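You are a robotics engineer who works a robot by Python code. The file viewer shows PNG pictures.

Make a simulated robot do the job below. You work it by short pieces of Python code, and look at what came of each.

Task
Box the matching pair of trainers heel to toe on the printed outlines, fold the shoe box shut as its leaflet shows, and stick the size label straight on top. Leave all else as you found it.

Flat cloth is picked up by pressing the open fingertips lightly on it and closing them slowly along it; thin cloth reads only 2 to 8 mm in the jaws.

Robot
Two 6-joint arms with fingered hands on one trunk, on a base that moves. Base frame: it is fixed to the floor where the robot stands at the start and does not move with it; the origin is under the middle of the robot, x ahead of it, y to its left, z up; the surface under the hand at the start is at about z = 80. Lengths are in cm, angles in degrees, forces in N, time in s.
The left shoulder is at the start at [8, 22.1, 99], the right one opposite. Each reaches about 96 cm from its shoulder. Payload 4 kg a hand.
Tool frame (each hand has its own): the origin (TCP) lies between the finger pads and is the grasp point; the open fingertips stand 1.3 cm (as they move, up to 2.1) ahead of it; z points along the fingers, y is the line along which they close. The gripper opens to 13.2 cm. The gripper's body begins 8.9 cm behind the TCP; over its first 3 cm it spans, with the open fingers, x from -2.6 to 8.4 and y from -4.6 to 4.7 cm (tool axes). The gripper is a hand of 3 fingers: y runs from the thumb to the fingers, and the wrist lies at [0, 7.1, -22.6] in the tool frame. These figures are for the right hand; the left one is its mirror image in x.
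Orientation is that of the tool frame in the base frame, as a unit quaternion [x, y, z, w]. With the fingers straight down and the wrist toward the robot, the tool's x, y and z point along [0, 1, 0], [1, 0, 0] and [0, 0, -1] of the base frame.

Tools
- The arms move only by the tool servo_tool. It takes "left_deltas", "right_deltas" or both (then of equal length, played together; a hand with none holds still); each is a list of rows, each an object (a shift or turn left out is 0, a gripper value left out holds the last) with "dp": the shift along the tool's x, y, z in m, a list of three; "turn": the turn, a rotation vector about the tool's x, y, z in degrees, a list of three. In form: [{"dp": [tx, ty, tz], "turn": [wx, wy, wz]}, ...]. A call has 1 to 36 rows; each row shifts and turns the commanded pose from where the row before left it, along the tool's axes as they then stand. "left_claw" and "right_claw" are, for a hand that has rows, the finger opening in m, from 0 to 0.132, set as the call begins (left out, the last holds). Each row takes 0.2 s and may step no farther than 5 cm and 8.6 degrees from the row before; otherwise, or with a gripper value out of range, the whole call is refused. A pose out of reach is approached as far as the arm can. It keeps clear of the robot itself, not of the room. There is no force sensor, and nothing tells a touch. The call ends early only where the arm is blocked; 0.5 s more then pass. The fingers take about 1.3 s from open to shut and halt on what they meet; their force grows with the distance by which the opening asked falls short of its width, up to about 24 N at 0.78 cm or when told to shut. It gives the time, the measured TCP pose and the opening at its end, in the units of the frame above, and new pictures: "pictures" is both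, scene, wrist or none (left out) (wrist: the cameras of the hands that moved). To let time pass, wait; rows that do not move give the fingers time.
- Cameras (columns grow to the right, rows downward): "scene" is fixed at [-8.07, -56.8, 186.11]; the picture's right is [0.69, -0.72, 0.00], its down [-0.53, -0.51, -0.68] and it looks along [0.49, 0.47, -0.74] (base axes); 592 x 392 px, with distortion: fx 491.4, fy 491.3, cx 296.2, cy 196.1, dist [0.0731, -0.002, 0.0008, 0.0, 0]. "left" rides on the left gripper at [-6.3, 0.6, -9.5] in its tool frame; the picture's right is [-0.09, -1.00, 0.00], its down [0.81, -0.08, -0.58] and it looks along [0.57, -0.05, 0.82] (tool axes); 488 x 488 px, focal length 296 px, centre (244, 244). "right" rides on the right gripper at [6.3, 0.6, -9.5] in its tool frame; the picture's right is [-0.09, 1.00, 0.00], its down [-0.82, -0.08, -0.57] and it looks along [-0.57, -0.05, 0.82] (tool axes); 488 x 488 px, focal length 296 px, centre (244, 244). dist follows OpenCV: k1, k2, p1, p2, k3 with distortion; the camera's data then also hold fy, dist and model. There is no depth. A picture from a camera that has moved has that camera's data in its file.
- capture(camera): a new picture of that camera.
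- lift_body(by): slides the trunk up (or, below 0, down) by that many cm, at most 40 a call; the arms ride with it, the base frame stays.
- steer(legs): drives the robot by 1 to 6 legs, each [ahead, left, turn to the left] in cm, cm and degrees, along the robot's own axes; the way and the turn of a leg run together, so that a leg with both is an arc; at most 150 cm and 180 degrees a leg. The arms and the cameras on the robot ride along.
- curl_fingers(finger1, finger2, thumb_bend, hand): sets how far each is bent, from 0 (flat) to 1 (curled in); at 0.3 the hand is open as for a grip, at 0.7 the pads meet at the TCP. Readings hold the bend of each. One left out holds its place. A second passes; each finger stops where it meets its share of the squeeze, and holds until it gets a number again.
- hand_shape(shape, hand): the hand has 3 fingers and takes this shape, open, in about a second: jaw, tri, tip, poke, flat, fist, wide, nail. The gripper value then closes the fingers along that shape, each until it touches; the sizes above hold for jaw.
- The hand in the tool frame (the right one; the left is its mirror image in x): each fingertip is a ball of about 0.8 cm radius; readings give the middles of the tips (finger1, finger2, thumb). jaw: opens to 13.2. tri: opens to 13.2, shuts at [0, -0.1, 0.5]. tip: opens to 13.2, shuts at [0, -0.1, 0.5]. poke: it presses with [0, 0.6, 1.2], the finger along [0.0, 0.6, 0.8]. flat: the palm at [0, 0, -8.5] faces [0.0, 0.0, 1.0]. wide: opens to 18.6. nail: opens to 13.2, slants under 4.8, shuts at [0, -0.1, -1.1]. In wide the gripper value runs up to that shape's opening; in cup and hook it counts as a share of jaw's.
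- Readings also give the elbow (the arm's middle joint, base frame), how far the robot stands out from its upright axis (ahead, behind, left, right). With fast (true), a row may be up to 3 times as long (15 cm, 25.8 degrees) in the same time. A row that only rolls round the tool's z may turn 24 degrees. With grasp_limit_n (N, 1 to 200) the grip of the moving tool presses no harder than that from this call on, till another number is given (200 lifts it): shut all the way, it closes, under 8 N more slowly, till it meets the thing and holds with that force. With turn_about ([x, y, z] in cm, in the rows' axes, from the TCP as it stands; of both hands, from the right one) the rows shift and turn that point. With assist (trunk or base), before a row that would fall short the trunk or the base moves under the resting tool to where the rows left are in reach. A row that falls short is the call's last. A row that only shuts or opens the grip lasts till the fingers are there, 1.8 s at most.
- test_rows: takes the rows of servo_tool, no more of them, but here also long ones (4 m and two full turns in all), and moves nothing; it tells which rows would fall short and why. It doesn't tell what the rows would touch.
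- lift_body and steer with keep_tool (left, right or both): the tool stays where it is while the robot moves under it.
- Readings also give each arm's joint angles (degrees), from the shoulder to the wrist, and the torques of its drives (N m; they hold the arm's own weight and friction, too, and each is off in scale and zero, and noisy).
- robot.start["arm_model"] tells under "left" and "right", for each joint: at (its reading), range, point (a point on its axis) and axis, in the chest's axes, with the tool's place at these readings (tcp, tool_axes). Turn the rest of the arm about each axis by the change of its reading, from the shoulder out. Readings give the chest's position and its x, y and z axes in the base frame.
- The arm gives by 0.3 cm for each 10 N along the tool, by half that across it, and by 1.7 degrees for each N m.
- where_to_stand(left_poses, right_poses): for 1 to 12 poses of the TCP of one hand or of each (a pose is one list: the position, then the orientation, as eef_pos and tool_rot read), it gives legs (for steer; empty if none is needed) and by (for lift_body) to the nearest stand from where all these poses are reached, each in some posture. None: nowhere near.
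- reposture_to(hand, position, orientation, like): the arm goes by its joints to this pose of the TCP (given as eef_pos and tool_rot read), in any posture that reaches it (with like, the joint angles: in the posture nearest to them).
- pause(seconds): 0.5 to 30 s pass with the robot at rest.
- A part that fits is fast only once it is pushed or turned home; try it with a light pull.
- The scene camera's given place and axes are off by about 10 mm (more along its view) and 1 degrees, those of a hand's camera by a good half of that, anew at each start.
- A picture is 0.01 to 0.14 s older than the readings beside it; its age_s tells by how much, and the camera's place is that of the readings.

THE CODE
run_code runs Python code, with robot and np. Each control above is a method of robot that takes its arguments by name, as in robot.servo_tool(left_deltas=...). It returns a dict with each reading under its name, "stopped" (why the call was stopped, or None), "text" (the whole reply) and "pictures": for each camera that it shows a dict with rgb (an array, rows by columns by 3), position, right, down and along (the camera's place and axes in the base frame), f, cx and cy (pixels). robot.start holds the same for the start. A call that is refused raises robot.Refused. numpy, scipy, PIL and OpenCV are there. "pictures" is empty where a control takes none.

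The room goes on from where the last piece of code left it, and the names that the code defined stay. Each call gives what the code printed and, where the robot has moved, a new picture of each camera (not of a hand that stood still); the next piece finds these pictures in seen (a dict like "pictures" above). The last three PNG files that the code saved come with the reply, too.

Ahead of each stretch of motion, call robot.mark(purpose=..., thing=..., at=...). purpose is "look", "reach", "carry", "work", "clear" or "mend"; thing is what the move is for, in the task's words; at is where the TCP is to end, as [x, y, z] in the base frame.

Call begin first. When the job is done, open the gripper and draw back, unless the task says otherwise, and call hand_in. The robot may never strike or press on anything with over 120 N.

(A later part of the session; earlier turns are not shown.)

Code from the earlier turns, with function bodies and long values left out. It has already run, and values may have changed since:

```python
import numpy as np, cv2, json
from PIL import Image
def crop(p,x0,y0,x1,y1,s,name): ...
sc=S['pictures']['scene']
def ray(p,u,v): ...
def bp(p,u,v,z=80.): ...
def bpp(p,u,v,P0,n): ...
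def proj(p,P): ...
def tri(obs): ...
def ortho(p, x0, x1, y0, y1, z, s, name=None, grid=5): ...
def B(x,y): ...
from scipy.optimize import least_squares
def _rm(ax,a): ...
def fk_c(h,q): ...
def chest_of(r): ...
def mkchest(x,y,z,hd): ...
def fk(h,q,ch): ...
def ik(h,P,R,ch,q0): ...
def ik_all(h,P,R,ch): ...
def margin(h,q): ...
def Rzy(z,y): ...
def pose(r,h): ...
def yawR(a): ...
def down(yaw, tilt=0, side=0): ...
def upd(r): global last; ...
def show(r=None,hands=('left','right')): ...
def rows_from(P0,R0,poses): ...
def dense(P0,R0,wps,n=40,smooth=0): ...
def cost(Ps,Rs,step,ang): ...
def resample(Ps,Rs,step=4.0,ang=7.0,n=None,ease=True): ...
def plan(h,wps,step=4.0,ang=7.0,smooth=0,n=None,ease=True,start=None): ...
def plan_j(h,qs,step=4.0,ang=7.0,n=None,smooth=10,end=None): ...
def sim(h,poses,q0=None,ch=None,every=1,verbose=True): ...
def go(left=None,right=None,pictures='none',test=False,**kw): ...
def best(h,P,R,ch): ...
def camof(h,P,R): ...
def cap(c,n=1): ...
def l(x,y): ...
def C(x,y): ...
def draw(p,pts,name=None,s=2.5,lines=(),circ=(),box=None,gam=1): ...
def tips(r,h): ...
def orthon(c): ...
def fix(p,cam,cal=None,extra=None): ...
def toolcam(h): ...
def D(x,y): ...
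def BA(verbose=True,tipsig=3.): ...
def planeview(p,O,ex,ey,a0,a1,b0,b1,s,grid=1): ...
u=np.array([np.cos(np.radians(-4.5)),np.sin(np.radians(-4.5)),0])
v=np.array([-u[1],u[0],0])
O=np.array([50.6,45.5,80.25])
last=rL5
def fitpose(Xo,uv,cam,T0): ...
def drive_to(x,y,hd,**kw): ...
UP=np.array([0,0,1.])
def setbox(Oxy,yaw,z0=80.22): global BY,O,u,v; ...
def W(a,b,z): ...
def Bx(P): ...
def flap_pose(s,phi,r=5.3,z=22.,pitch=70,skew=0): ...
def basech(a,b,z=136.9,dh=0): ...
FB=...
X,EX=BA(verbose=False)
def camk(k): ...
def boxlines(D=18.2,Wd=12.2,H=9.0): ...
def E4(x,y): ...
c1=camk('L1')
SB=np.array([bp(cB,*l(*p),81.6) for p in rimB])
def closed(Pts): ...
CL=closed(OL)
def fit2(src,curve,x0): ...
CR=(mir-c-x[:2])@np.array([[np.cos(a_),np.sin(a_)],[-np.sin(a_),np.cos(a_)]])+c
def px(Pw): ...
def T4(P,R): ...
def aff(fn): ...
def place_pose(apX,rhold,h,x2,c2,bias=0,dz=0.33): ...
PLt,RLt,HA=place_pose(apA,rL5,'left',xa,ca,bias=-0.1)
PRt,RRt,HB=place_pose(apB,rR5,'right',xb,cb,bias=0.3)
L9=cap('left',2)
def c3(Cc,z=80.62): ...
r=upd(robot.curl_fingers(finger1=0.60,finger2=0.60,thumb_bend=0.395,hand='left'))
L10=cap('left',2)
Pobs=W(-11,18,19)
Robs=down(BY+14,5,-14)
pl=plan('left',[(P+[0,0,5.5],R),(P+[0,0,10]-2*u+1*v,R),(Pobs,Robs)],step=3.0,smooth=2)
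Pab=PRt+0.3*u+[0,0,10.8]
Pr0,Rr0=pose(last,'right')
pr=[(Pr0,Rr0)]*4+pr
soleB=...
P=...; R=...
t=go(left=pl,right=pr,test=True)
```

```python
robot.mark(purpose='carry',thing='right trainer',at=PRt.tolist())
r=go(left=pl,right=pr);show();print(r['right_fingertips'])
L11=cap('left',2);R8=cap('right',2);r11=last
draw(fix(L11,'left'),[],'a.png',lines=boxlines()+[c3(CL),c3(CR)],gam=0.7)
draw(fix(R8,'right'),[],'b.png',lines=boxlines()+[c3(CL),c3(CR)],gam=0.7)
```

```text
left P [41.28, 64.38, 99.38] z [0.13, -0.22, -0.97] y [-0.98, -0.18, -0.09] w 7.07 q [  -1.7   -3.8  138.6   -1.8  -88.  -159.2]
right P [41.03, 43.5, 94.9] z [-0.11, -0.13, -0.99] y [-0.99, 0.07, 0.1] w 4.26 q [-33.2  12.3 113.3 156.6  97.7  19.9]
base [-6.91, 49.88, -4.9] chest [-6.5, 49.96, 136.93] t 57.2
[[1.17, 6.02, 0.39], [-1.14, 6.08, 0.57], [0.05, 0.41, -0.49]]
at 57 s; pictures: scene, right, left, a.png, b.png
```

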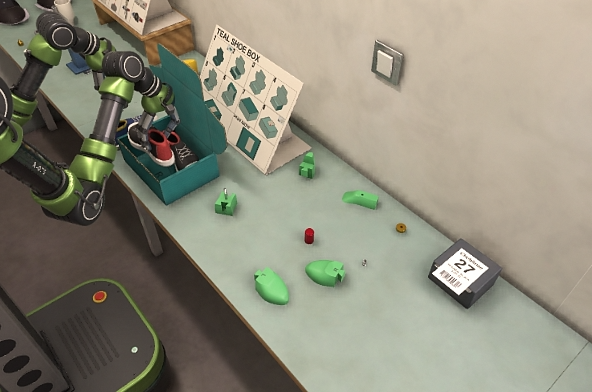

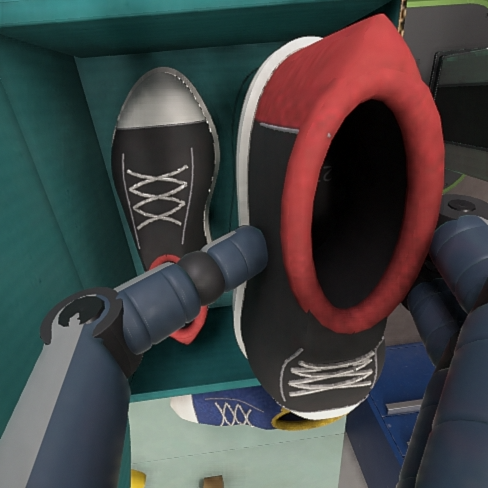

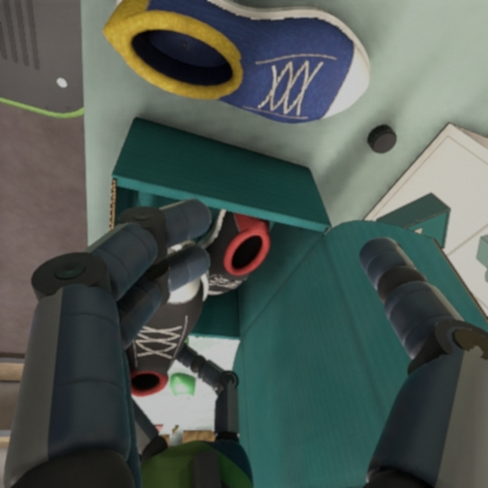

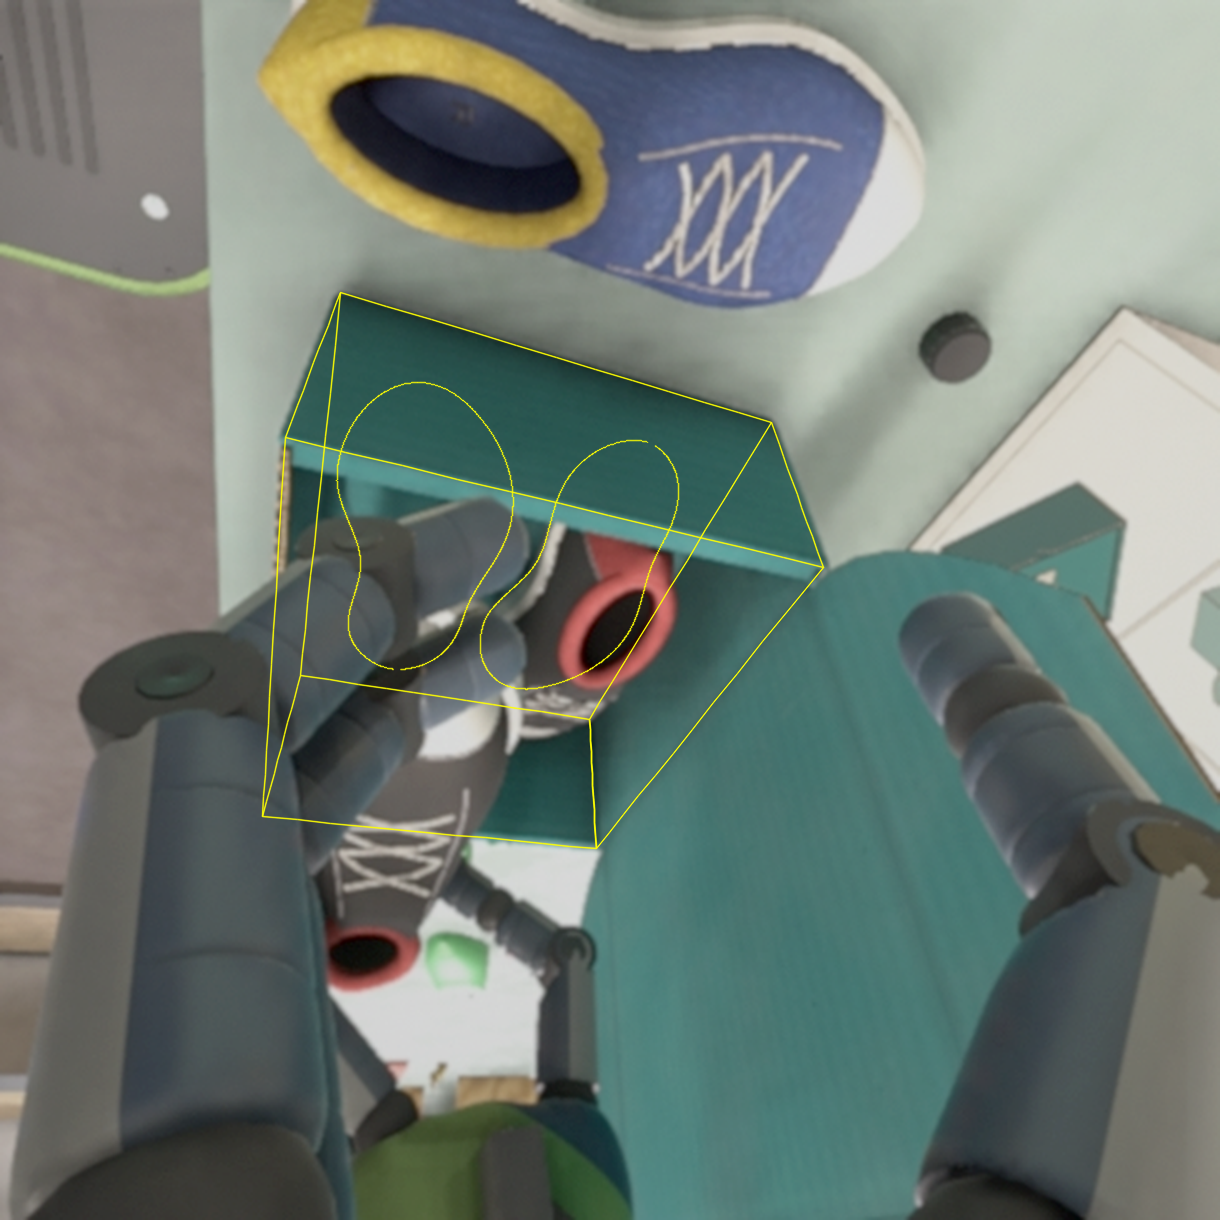

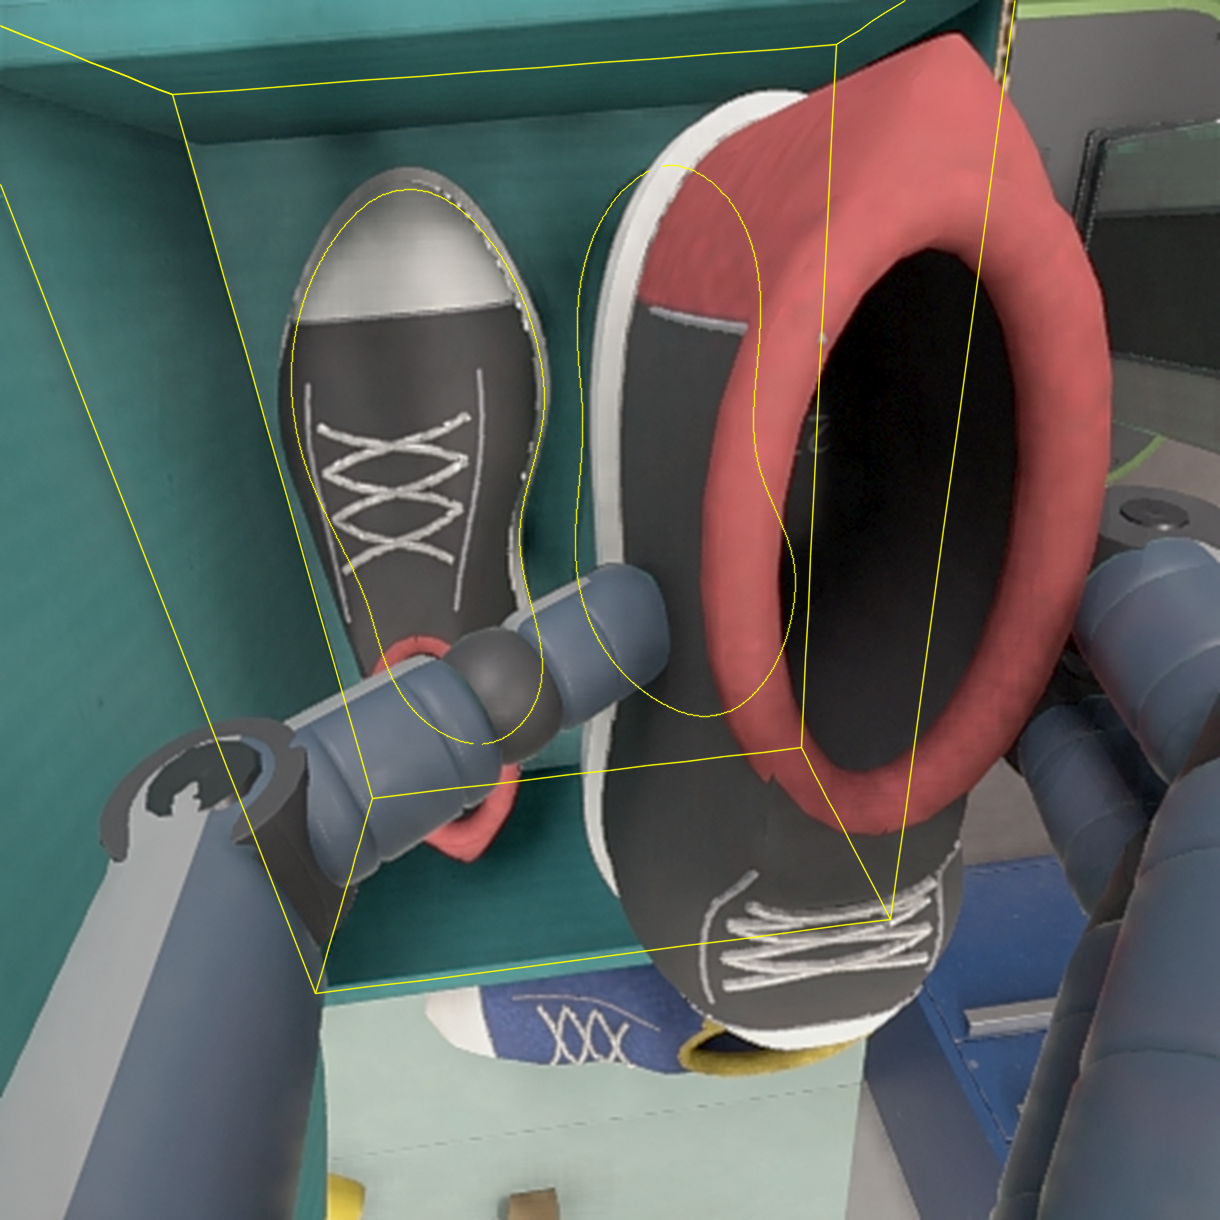

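```python
Pf=PRt+0.15*u+0.0*v+[0,0,0.05]
pr=plan('right',[(Pf+0.25*u+[0,0,4],RRt),(Pf+0.1*u+[0,0,1.0],RRt)],step=2.6,smooth=1.5)+[(Pf+[0,0,0.35],RRt),(Pf,RRt)]
r=go(right=pr);print(Bx(pose(r,'right')[0]),Bx(Pf),r['right_fingertips'])
R9=cap('right',2);L12=cap('left',2)
draw(fix(L12,'left'),[],'a.png',lines=boxlines()+[c3(CL),c3(CR)],gam=0.7)
draw(fix(R9,'right'),[],'b.png',lines=boxlines()+[c3(CL),c3(CR)],gam=0.7)
```

```text
[-9.5  -2.68  4.54] [-9.49 -2.81  4.19] [[1.17, 6.02, 0.39], [-1.14, 6.08, 0.57], [-0.01, 0.48, -0.51]]
at 59 s; pictures: scene, right, a.png, b.png
```

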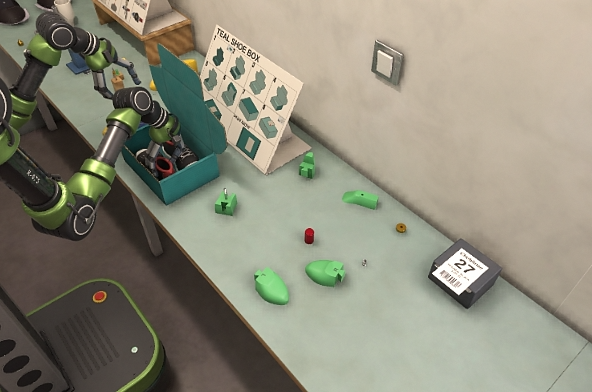

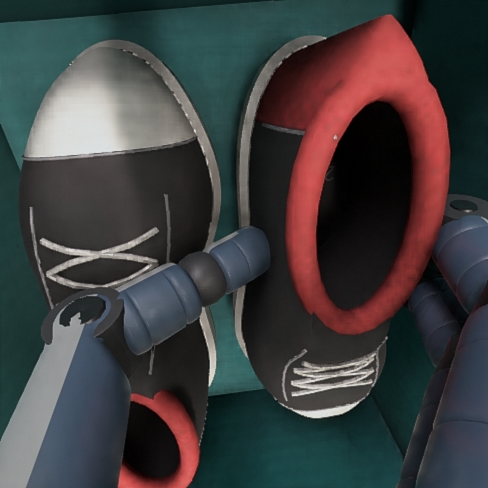

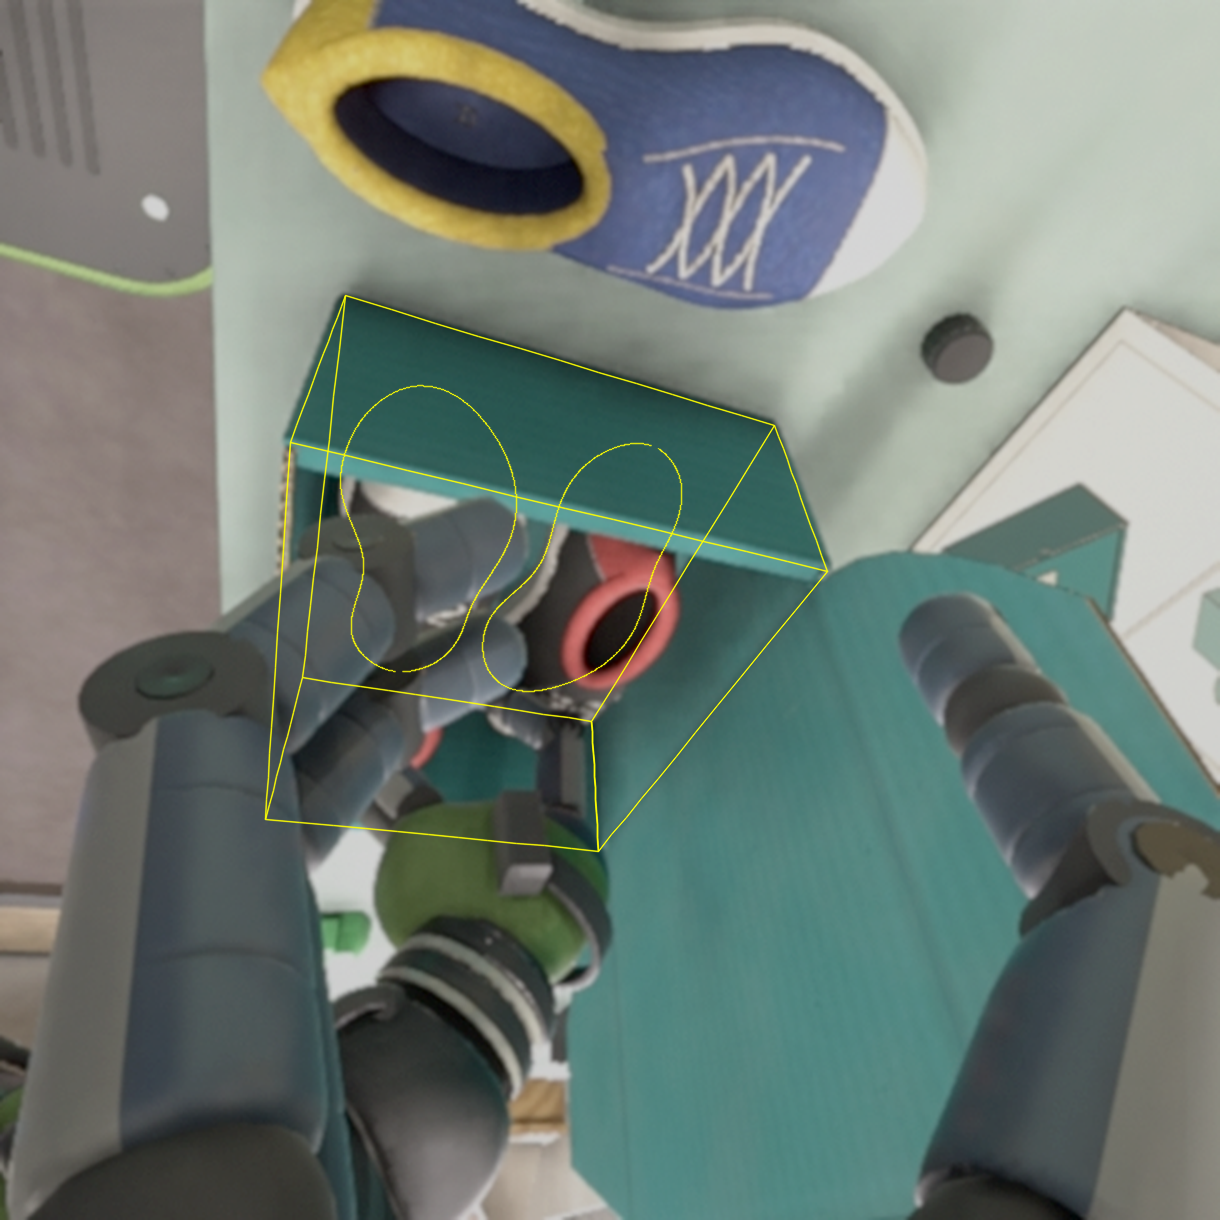

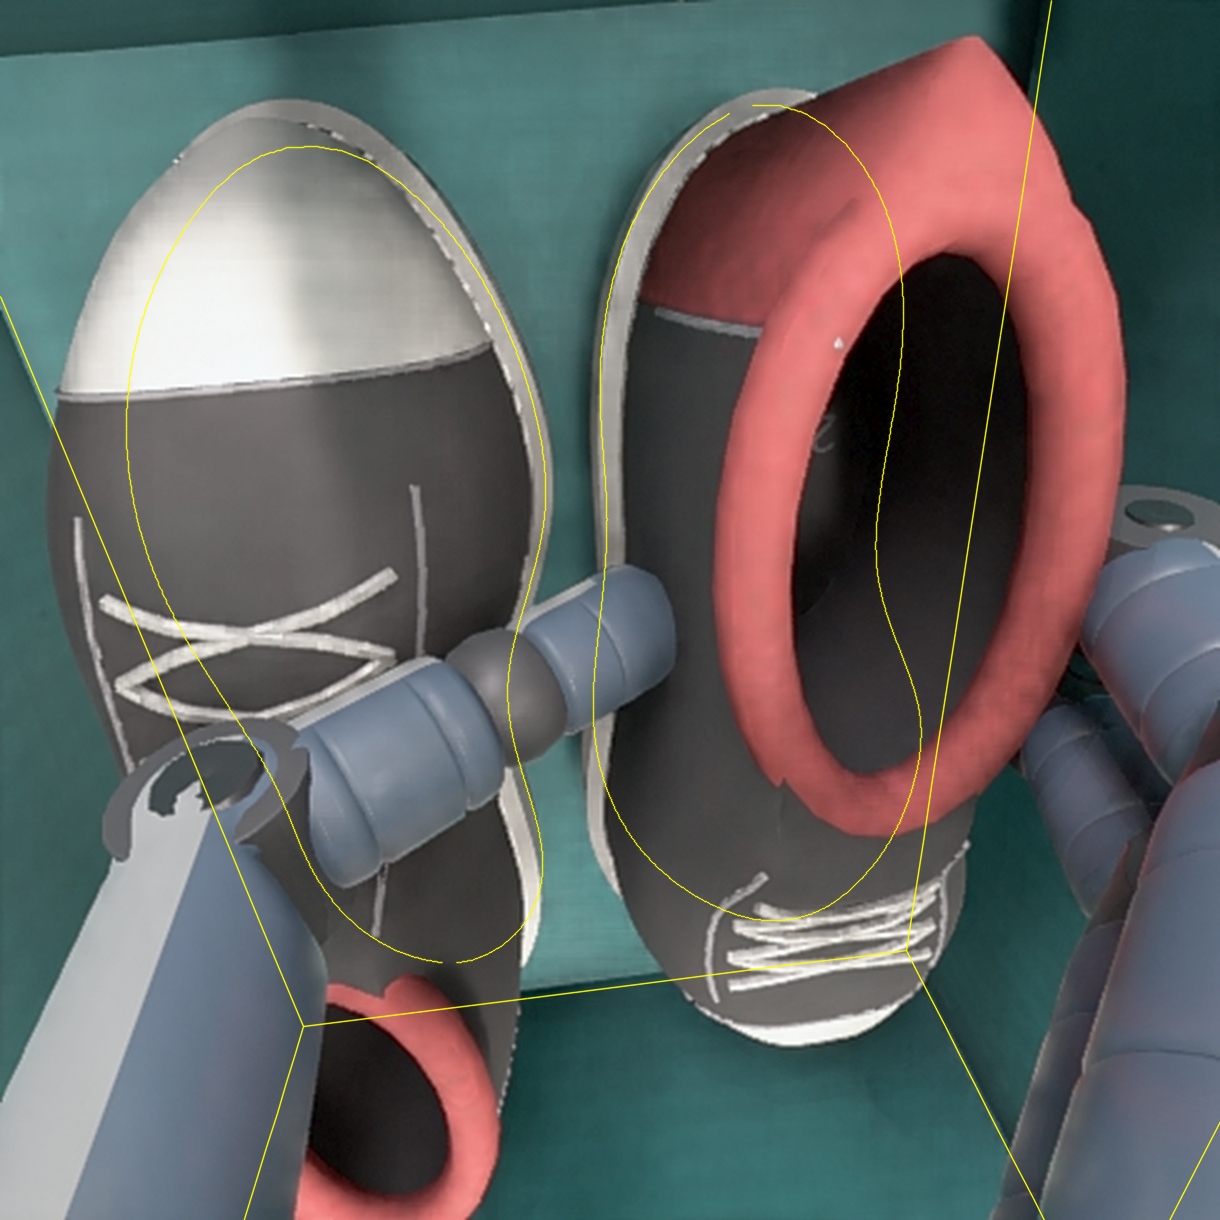

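```python
robot.mark(purpose='clear',thing='right trainer',at=(Pf+[0,0,12]).tolist())
r=upd(robot.curl_fingers(finger1=0.365,finger2=0.365,thumb_bend=0.72,hand='right'));print(r['right_fingertips'],r['right_bend'])
R10=cap('right',1)
a=planeview(fix(L12,'left'),W(-0.3,0,0),-v,UP,-22,22,6,38,19,2);b=planeview(fix(sc,'scene'),W(-0.3,0,0),-v,UP,-22,22,6,38,19,2)
c=planeview(camk('L1'),W(-0.3,0,0),-v,UP,-22,22,6,38,19,2);d=planeview(fix(L12,'left'),W(0.7,0,0),-v,UP,-22,22,6,38,19,2)
Image.fromarray(np.vstack([np.hstack([a,b]),np.hstack([c,d])])).save('a.png')
for n,o in dict(Lcrease_top=[(c1,*l(886,962)),(camk('sc'),*B(355,272))],Lcorner=[(fix(L12,'left'),*l(1092,598)),(c1,*l(980,712))],
    Rtop=[(fix(L12,'left'),*l(571,1165)),(camk('sc'),*B(668,575))]).items():
    Xp,e=tri(o);print(n,Bx(Xp),e)
```

```text
[[1.24, 6.18, 0.36], [-1.14, 6.08, 0.57], [0.01, -2.42, 0.33]] [0.37, 0.38, 0.59]
Lcrease_top [-0.15 11.53 26.6 ] [array([4.5, 4.6]), array([0.3, 1.5])]
Lcorner [-0.21 19.68 17.26] [array([5.7, 3.9]), array([-1.5, -3.1])]
Rtop [  0.07 -18.2   23.42] [array([1.7, 1.7]), array([-0.5,  1. ])]
at 61 s; pictures: scene, right, a.png
```

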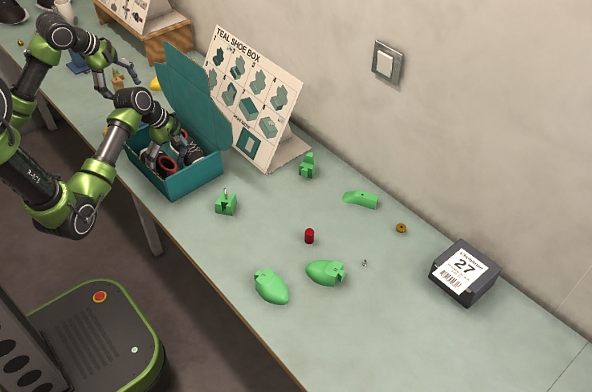

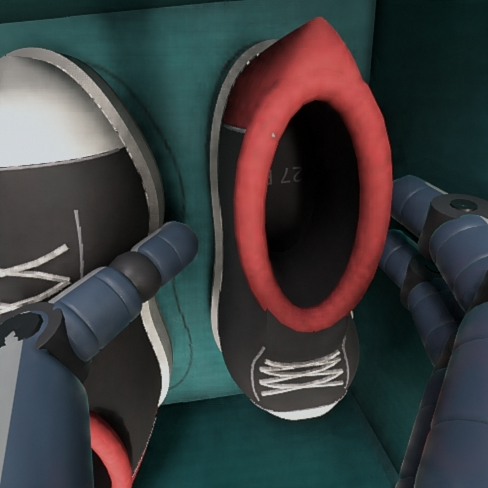

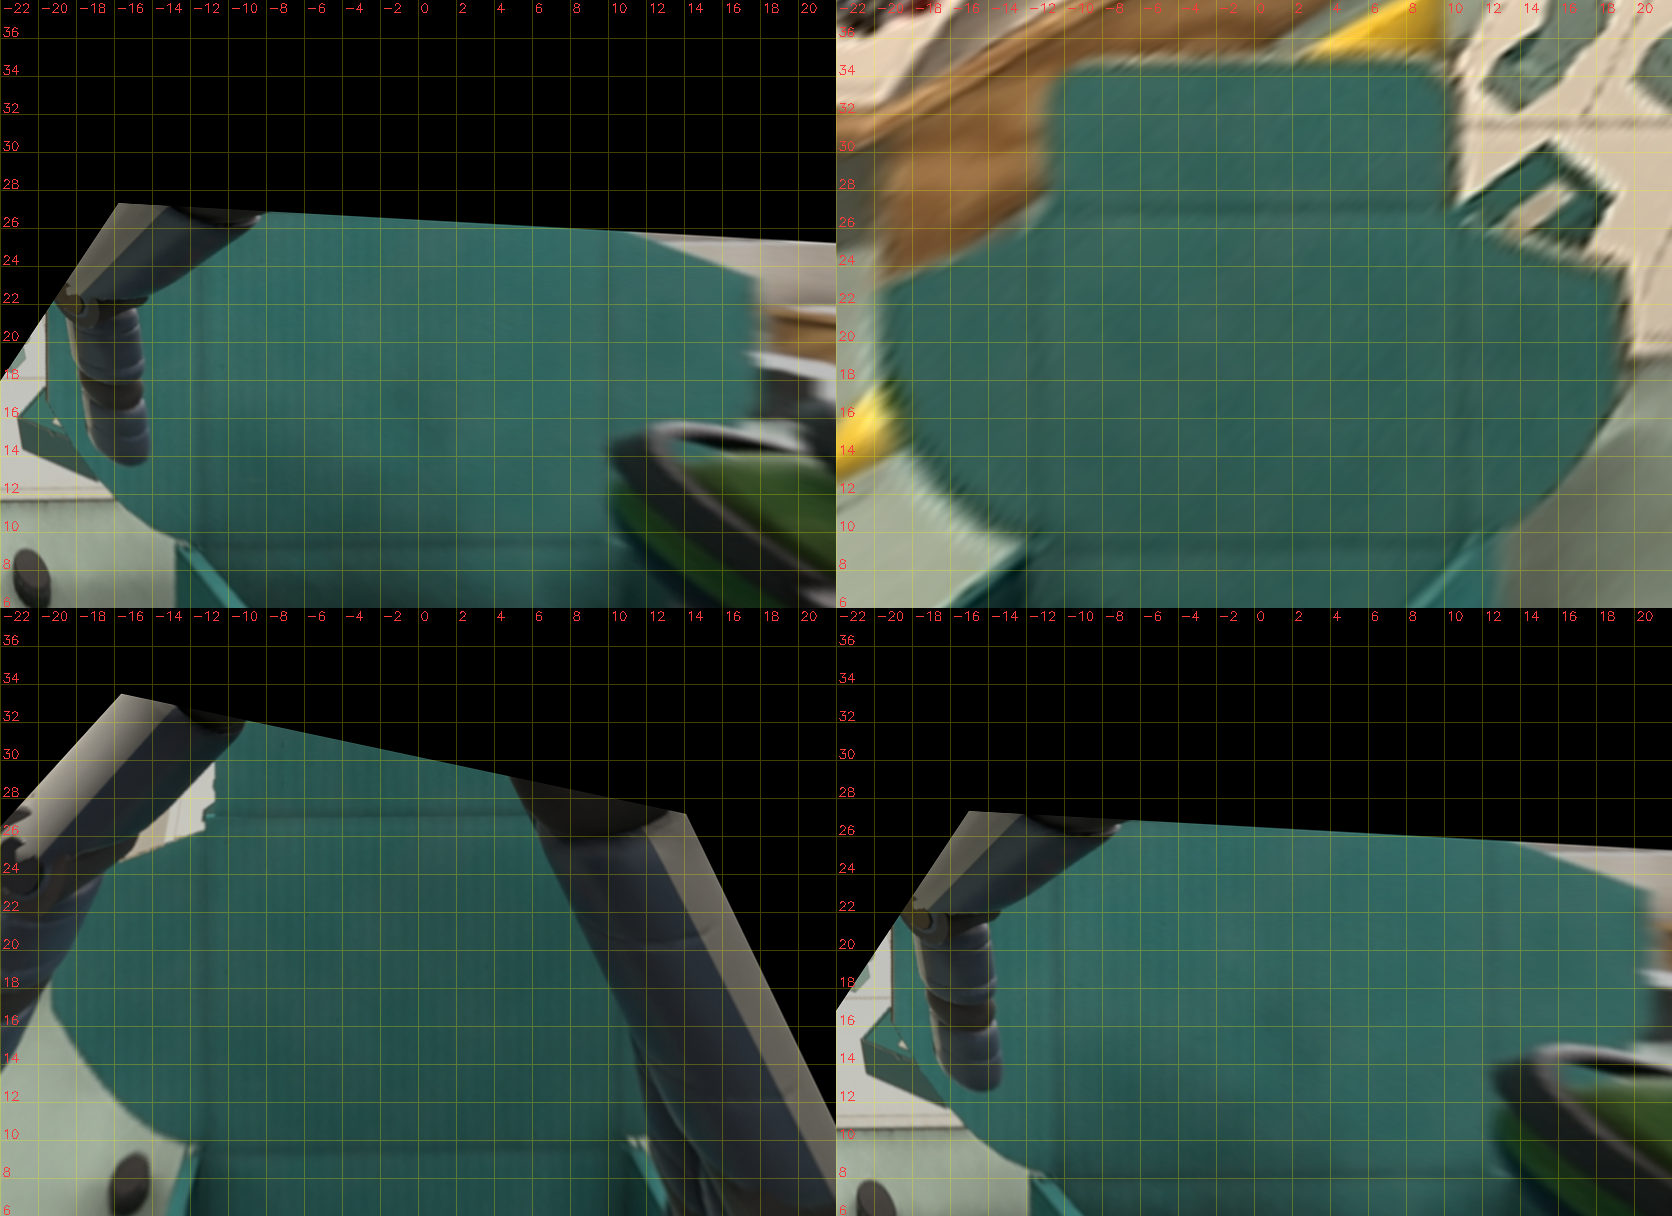

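```python
P,R=pose(last,'right')
pr=plan('right',[(P+[0,0,6],R),(P+[0,0,13]-1.0*u-2*v,down(BY-8,2,-9))],step=3.0,smooth=2)
print(sim('right',pr,verbose=False))
robot.mark(purpose='clear',thing='right trainer',at=pr[-1][0].tolist())
r=go(right=pr);show();print(r['right_fingertips'],r['right_bend'])
R11=cap('right',2);L13=cap('left',2);sc4=cap('scene',2)
draw(fix(L13,'left'),[],'a.png',lines=boxlines(),gam=0.7)
draw(fix(R11,'right'),[],'b.png',lines=boxlines(),gam=0.7)
```

```text
(array([-35.18,   9.68,   0.  , 120.22, 146.89,  98.98,  24.87]), np.float64(2.153573432582e-11), np.float64(6.686985136457793))
left P [41.14, 64.4, 99.25] z [0.13, -0.22, -0.97] y [-0.98, -0.18, -0.09] w 7.07 q [  -1.6   -4.   138.7   -1.7  -87.9 -159.2]
right P [39.74, 41.77, 97.52] z [0.0, -0.16, -0.99] y [-0.98, 0.21, -0.04] w 8.08 q [-35.4   9.6 120.4 146.5  99.   24.9]
base [-6.92, 49.88, -4.9] chest [-6.46, 49.92, 136.8] t 62.8
[[1.13, 6.33, 0.5], [-1.13, 6.42, 0.56], [0.06, -3.06, 0.29]] [0.36, 0.36, 0.56]
at 63 s; pictures: scene, right, a.png, b.png
```

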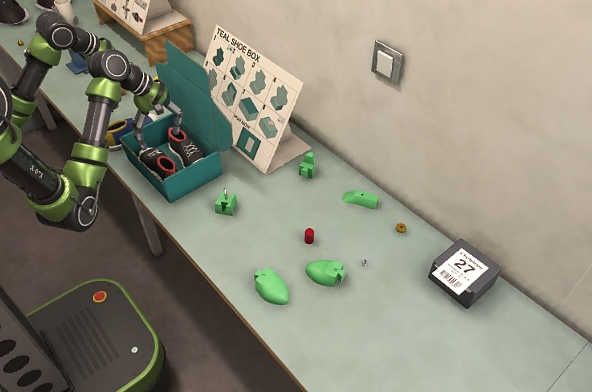

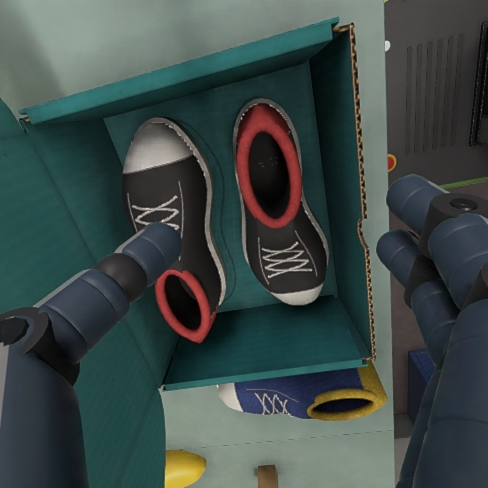

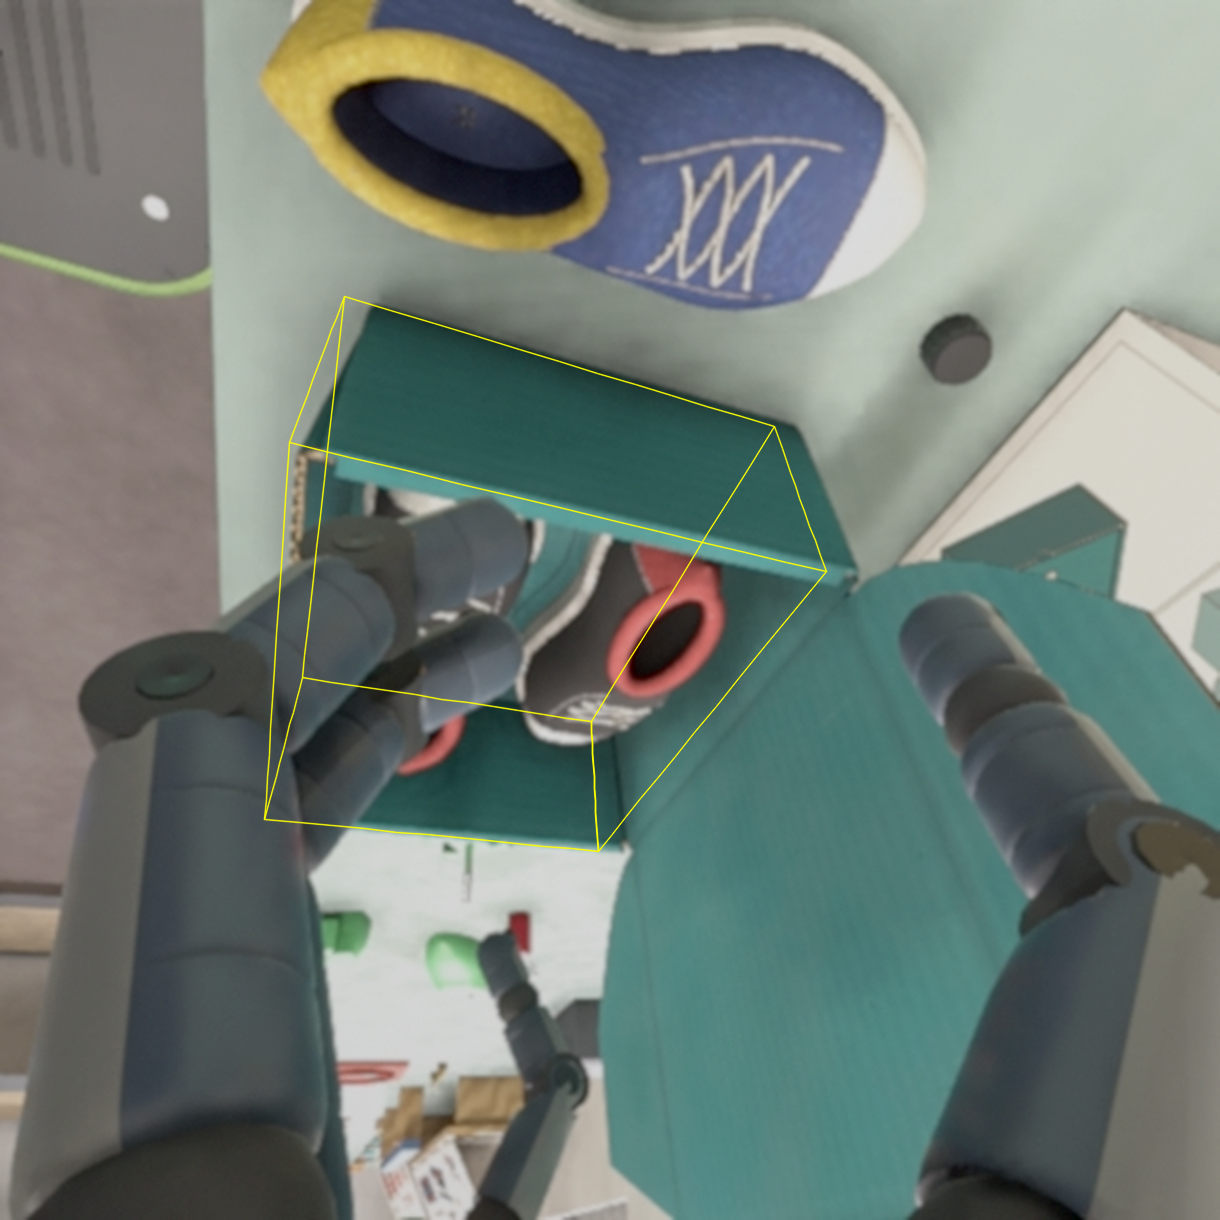

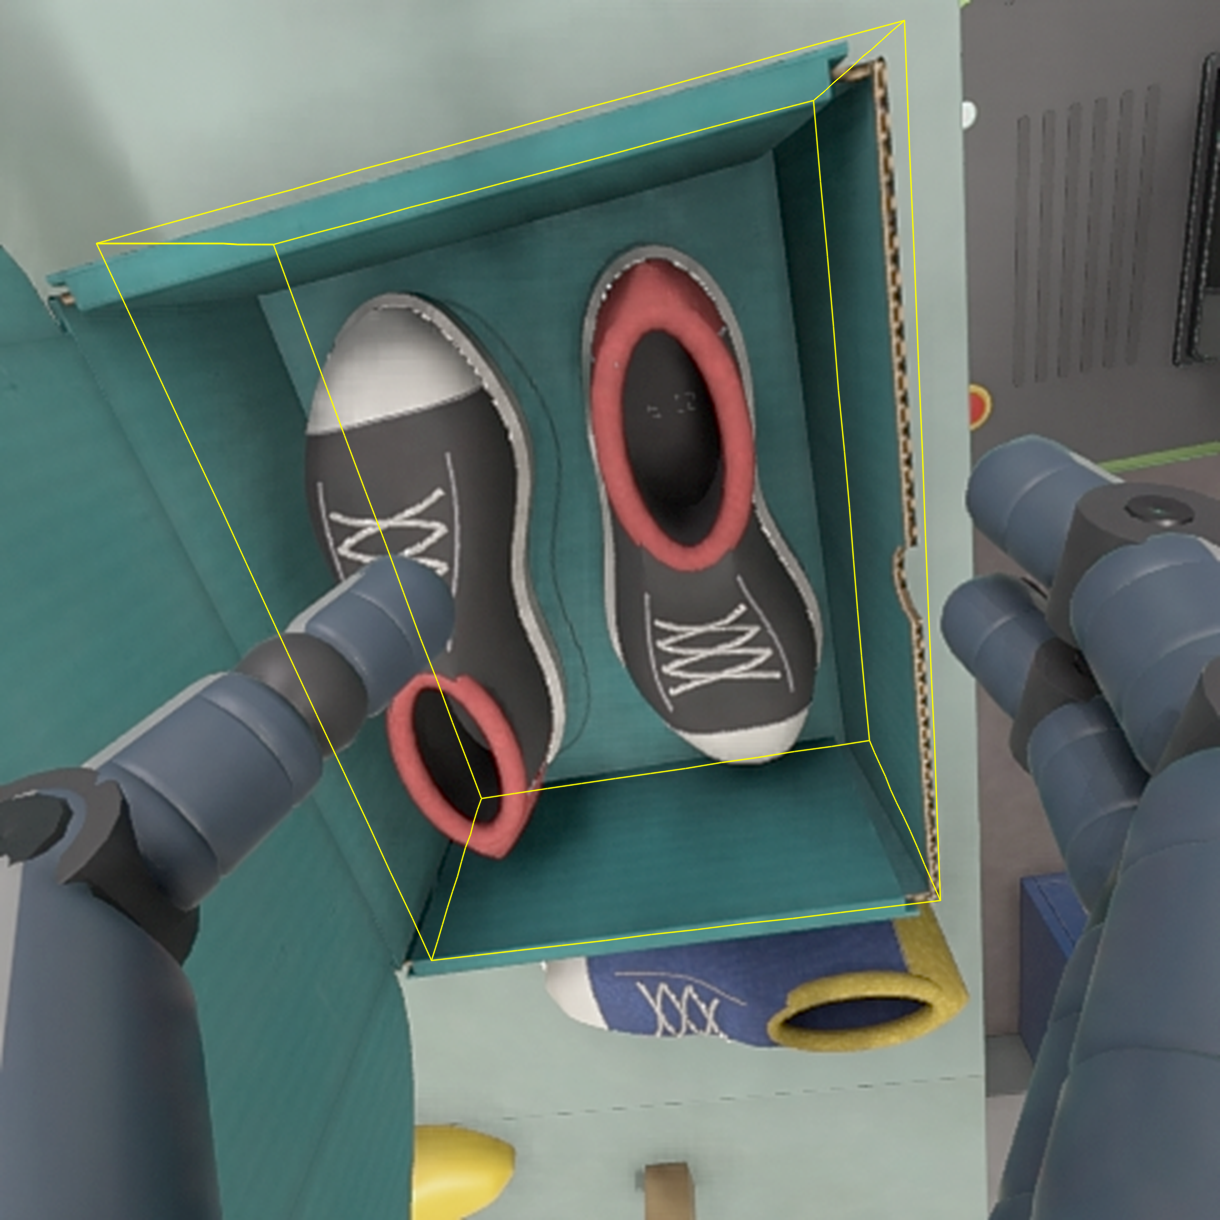

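```python
r11c=fix(R11,'right');l13c=fix(L13,'left')
print('floor BR',Bx(bp(r11c,*l(259,295),80.62)),'FR',Bx(bp(r11c,*l(772,150),80.62)),'FL',Bx(bp(r11c,*l(834,738),80.62)))
print('out BL',Bx(bp(l13c,*l(797,428),80.3)),'FL',Bx(bp(l13c,*l(372,309),80.3)))
for n,p in dict(sideFR=(847,43),sideBR=(50,277),sideFL=(917,913),sideBL=(411,976),frontR=(882,62),frontL=(937,897),hingeR=(65,330),hingeL=(403,962)).items(): print(n,Bx(bp(r11c,*l(*p),89.3)))
a=planeview(r11c,W(0,0,0.4),-v,u,-14,14,-20,4,32,1);b=planeview(r11c,W(0,0,1.5),-v,u,-14,14,-20,4,32,1)
g=lambda im:(255*(im/255.)**0.65).astype(np.uint8)
Image.fromarray(np.hstack([g(a),g(b)])).save('a.png')
```

```text
floor BR [  0.96 -10.8    0.4 ] FR [-16.73 -11.16   0.4 ] FL [-16.63  11.45   0.4 ]
out BL [ 0.98 12.49  0.08] FL [-17.18  12.08   0.08]
sideFR [-17.05 -12.07   9.08]
sideBR [  1.43 -11.79   9.08]
sideFL [-17.38  12.55   9.08]
sideBL [ 1.   12.79  9.08]
frontR [-17.71 -11.6    9.08]
frontL [-18.06  11.91   9.08]
hingeR [  1.71 -10.64   9.08]
hingeL [ 1.05 12.01  9.08]
at 63 s; pictures: a.png
```

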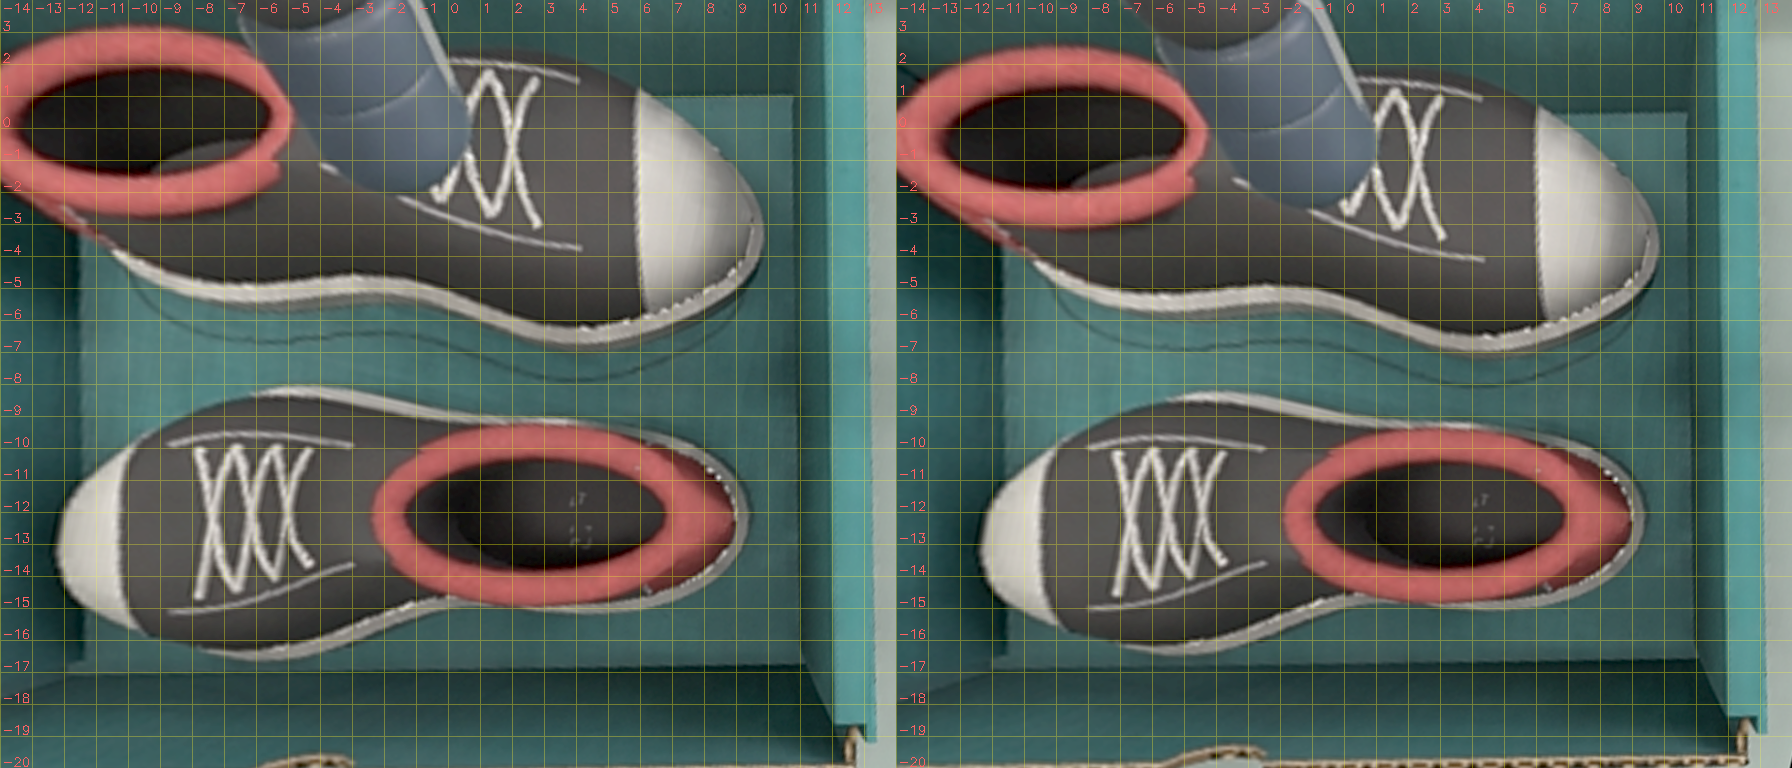

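```python
O_old=O.copy();u_old=u.copy();v_old=v.copy();CLb=Bx(np.c_[CL,np.full(len(CL),80.62)]);CRb=Bx(np.c_[CR,np.full(len(CR),80.62)])
def fit_box(obs,x0=None):
    # obs: (camera, box point, u, v)
    def pts(x):
        a=np.radians(x[2]);uu=np.array([np.cos(a),np.sin(a),0]);vv=np.array([-uu[1],uu[0],0])
        return np.concatenate([proj(c,np.r_[x[:2],O[2]]+p[0]*uu+p[1]*vv+p[2]*UP)[0]-[a_,b_] for c,p,a_,b_ in obs])
    r=least_squares(pts,x0 if x0 is not None else [O[0],O[1],BY]);print('box',r.x,'res',r.fun.round(1));return r.x
x=fit_box([(r11c,(-0.3,-11.25,0.4),*l(259,295)),(r11c,(-17.85,-11.25,0.4),*l(772,150)),(r11c,(-17.85,11.25,0.4),*l(834,738)),
 (l13c,(0,12.2,0.08),*l(797,428)),(l13c,(-18.2,12.2,0.08),*l(372,309))])
setbox(x[:2],x[2])
for k in FB: print(k,X['B'+k]-[49.5,-44.3,80.3])
print('L collar',Bx(tri([(r11c,*l(457,765)),(l13c,*l(665,641))])[0]),'heel tip',Bx(bp(r11c,*l(500,858),80.62+6.8)))
print('lace',[Bx(bp(r11c,*l(*p),80.62+z)) for p,z in (((332,514),5.2),((441,492),5.2))])
ch=chest_of(last)
for P,R in ((W(-13,-21,21),down(BY-32,5,-3)),(W(-14,-24,22),down(BY-45,15,0))):
    print(best('right',P,R,ch),proj(camof('right',P,R),[W(-4,1,6),W(0,11,26),W(-8,11,20),W(0,-11,26),W(-18,0,9)]).round(0).tolist())
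```

```text
box [51.79 45.8  -3.95] res [-0.5 -2.1 -1.5  0.8  1.8 -0.9  0.2  0.1  0.2 -2.3]
dot [0.79 2.31 7.22]
l1 [1.84 8.75 7.04]
l2 [ 2.54 14.47  4.84]
r1 [-0.87  9.03  7.  ]
r2 [-1.69 14.73  4.9 ]
heel [-0.51  0.24  6.69]
notch [1.55 7.25 6.99]
e1 [ 1.9  10.11  6.4 ]
e2 [-0.82 10.27  6.52]
e3 [ 2.3  13.47  5.2 ]
e4 [-1.45 13.87  5.19]
L collar [-4.02  4.72  7.24] heel tip [-4.16  9.17  7.2 ]
lace [array([-2.36, -4.33,  5.6 ]), array([-6.01, -4.27,  5.6 ])]
[ -13.    4.  135.  -32. -103. -155.] m12 | [-13.   4. 135. 148. 103.  25.] m12 [[305.0, 339.0], [346.0, 622.0], [416.0, 515.0], [155.0, 534.0], [434.0, 306.0]]
[ -15.   -1.  139.  -45.  -98. -145.] m8 | [-15.  -1. 139. 135.  98.  35.] m8 [[384.0, 342.0], [446.0, 631.0], [526.0, 538.0], [245.0, 514.0], [533.0, 309.0]]
at 63 s; pictures: none, as the robot has not moved
```

```python
Rm=down(BY,6,-4);Pm=W(-1.3,0.2,6.2)-Rm@np.array([0,-6.14,0.41])
print(Bx(Pm),'fingers',Bx(np.array([[-1.2,1.15,0.45],[1.2,1.15,0.45],[1.2,3.7,-1.3],[1.2,5,-4.2]])@Rm.T+Pm))
robot.mark(purpose='mend',thing='left trainer',at=Pm.tolist())
r=upd(robot.curl_fingers(finger1=0.68,finger2=0.68,hand='left'));print(r['left_fingertips'])
pr=plan('right',[(W(-14,-24,22),down(BY-45,15,0))],step=3.5)
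pl=plan('left',[(Pm+[0,0,7]-1.2*u+1*v,Rm),(Pm+[0,0,3]-0.1*u,Rm)],step=2.6,smooth=2)
P0,R0=pose(last,'left');pl=[(P0,R0)]*2+pl+[(Pm+[0,0,1.8],Rm),(Pm+[0,0,0.7],Rm),(Pm,Rm)]
print(sim('left',pl,verbose=False),sim('right',pr,verbose=False),len(pl),len(pr))
r=go(left=pl,right=pr);show();print(r['left_fingertips'],Bx(tips(r,'left')))
L14=cap('left',2);R12=cap('right',2)
def outl(): return [np.array([W(*p) for p in Cb[::8]]) for Cb in (CLb,CRb)]
draw(fix(L14,'left'),[],'a.png',lines=boxlines()+outl(),gam=0.7)
draw(fix(R12,'right'),[],'b.png',lines=boxlines(),gam=0.7)
```

```text
[-7.45  0.18  5.97] fingers [[ -8.55   1.34   5.32]
 [ -8.55  -1.05   5.48]
 [-11.26  -0.95   6.95]
 [-12.86  -0.76   9.7 ]]
[[-1.19, 1.14, 0.48], [1.25, 1.08, 0.47], [-0.01, -6.14, 0.41]]
(array([ -30.47,    3.02,    0.  ,  107.15,  -20.92,  -68.87, -146.79]), np.float64(4.452867755942961e-11), np.float64(8.371781955271217)) (array([-14.96,  -0.91,   0.  , 138.9 , 134.77,  98.38,  35.47]), np.float64(2.0911351392673257e-10), np.float64(8.09505181345017)) 15 7
left P [44.5, 46.35, 86.4] z [0.1, -0.08, -0.99] y [-0.99, 0.06, -0.11] w 5.93 q [ -30.6    2.8  107.7  -21.2  -68.7 -146.3]
right P [36.35, 22.74, 102.38] z [0.17, -0.2, -0.97] y [-0.63, 0.73, -0.26] w 8.08 q [-15.2  -0.8 139.1 134.6  98.8  35.2]
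base [-6.91, 49.88, -4.9] chest [-6.5, 49.76, 136.93] t 68.1
[[-1.19, 1.14, 0.48], [1.25, 1.08, 0.47], [-0.08, -6.19, 0.45]] [[-8.4   1.19  5.49]
 [-8.33 -1.25  5.69]
 [-1.11  0.16  6.41]]
at 68 s; pictures: scene, right, left, a.png, b.png
```

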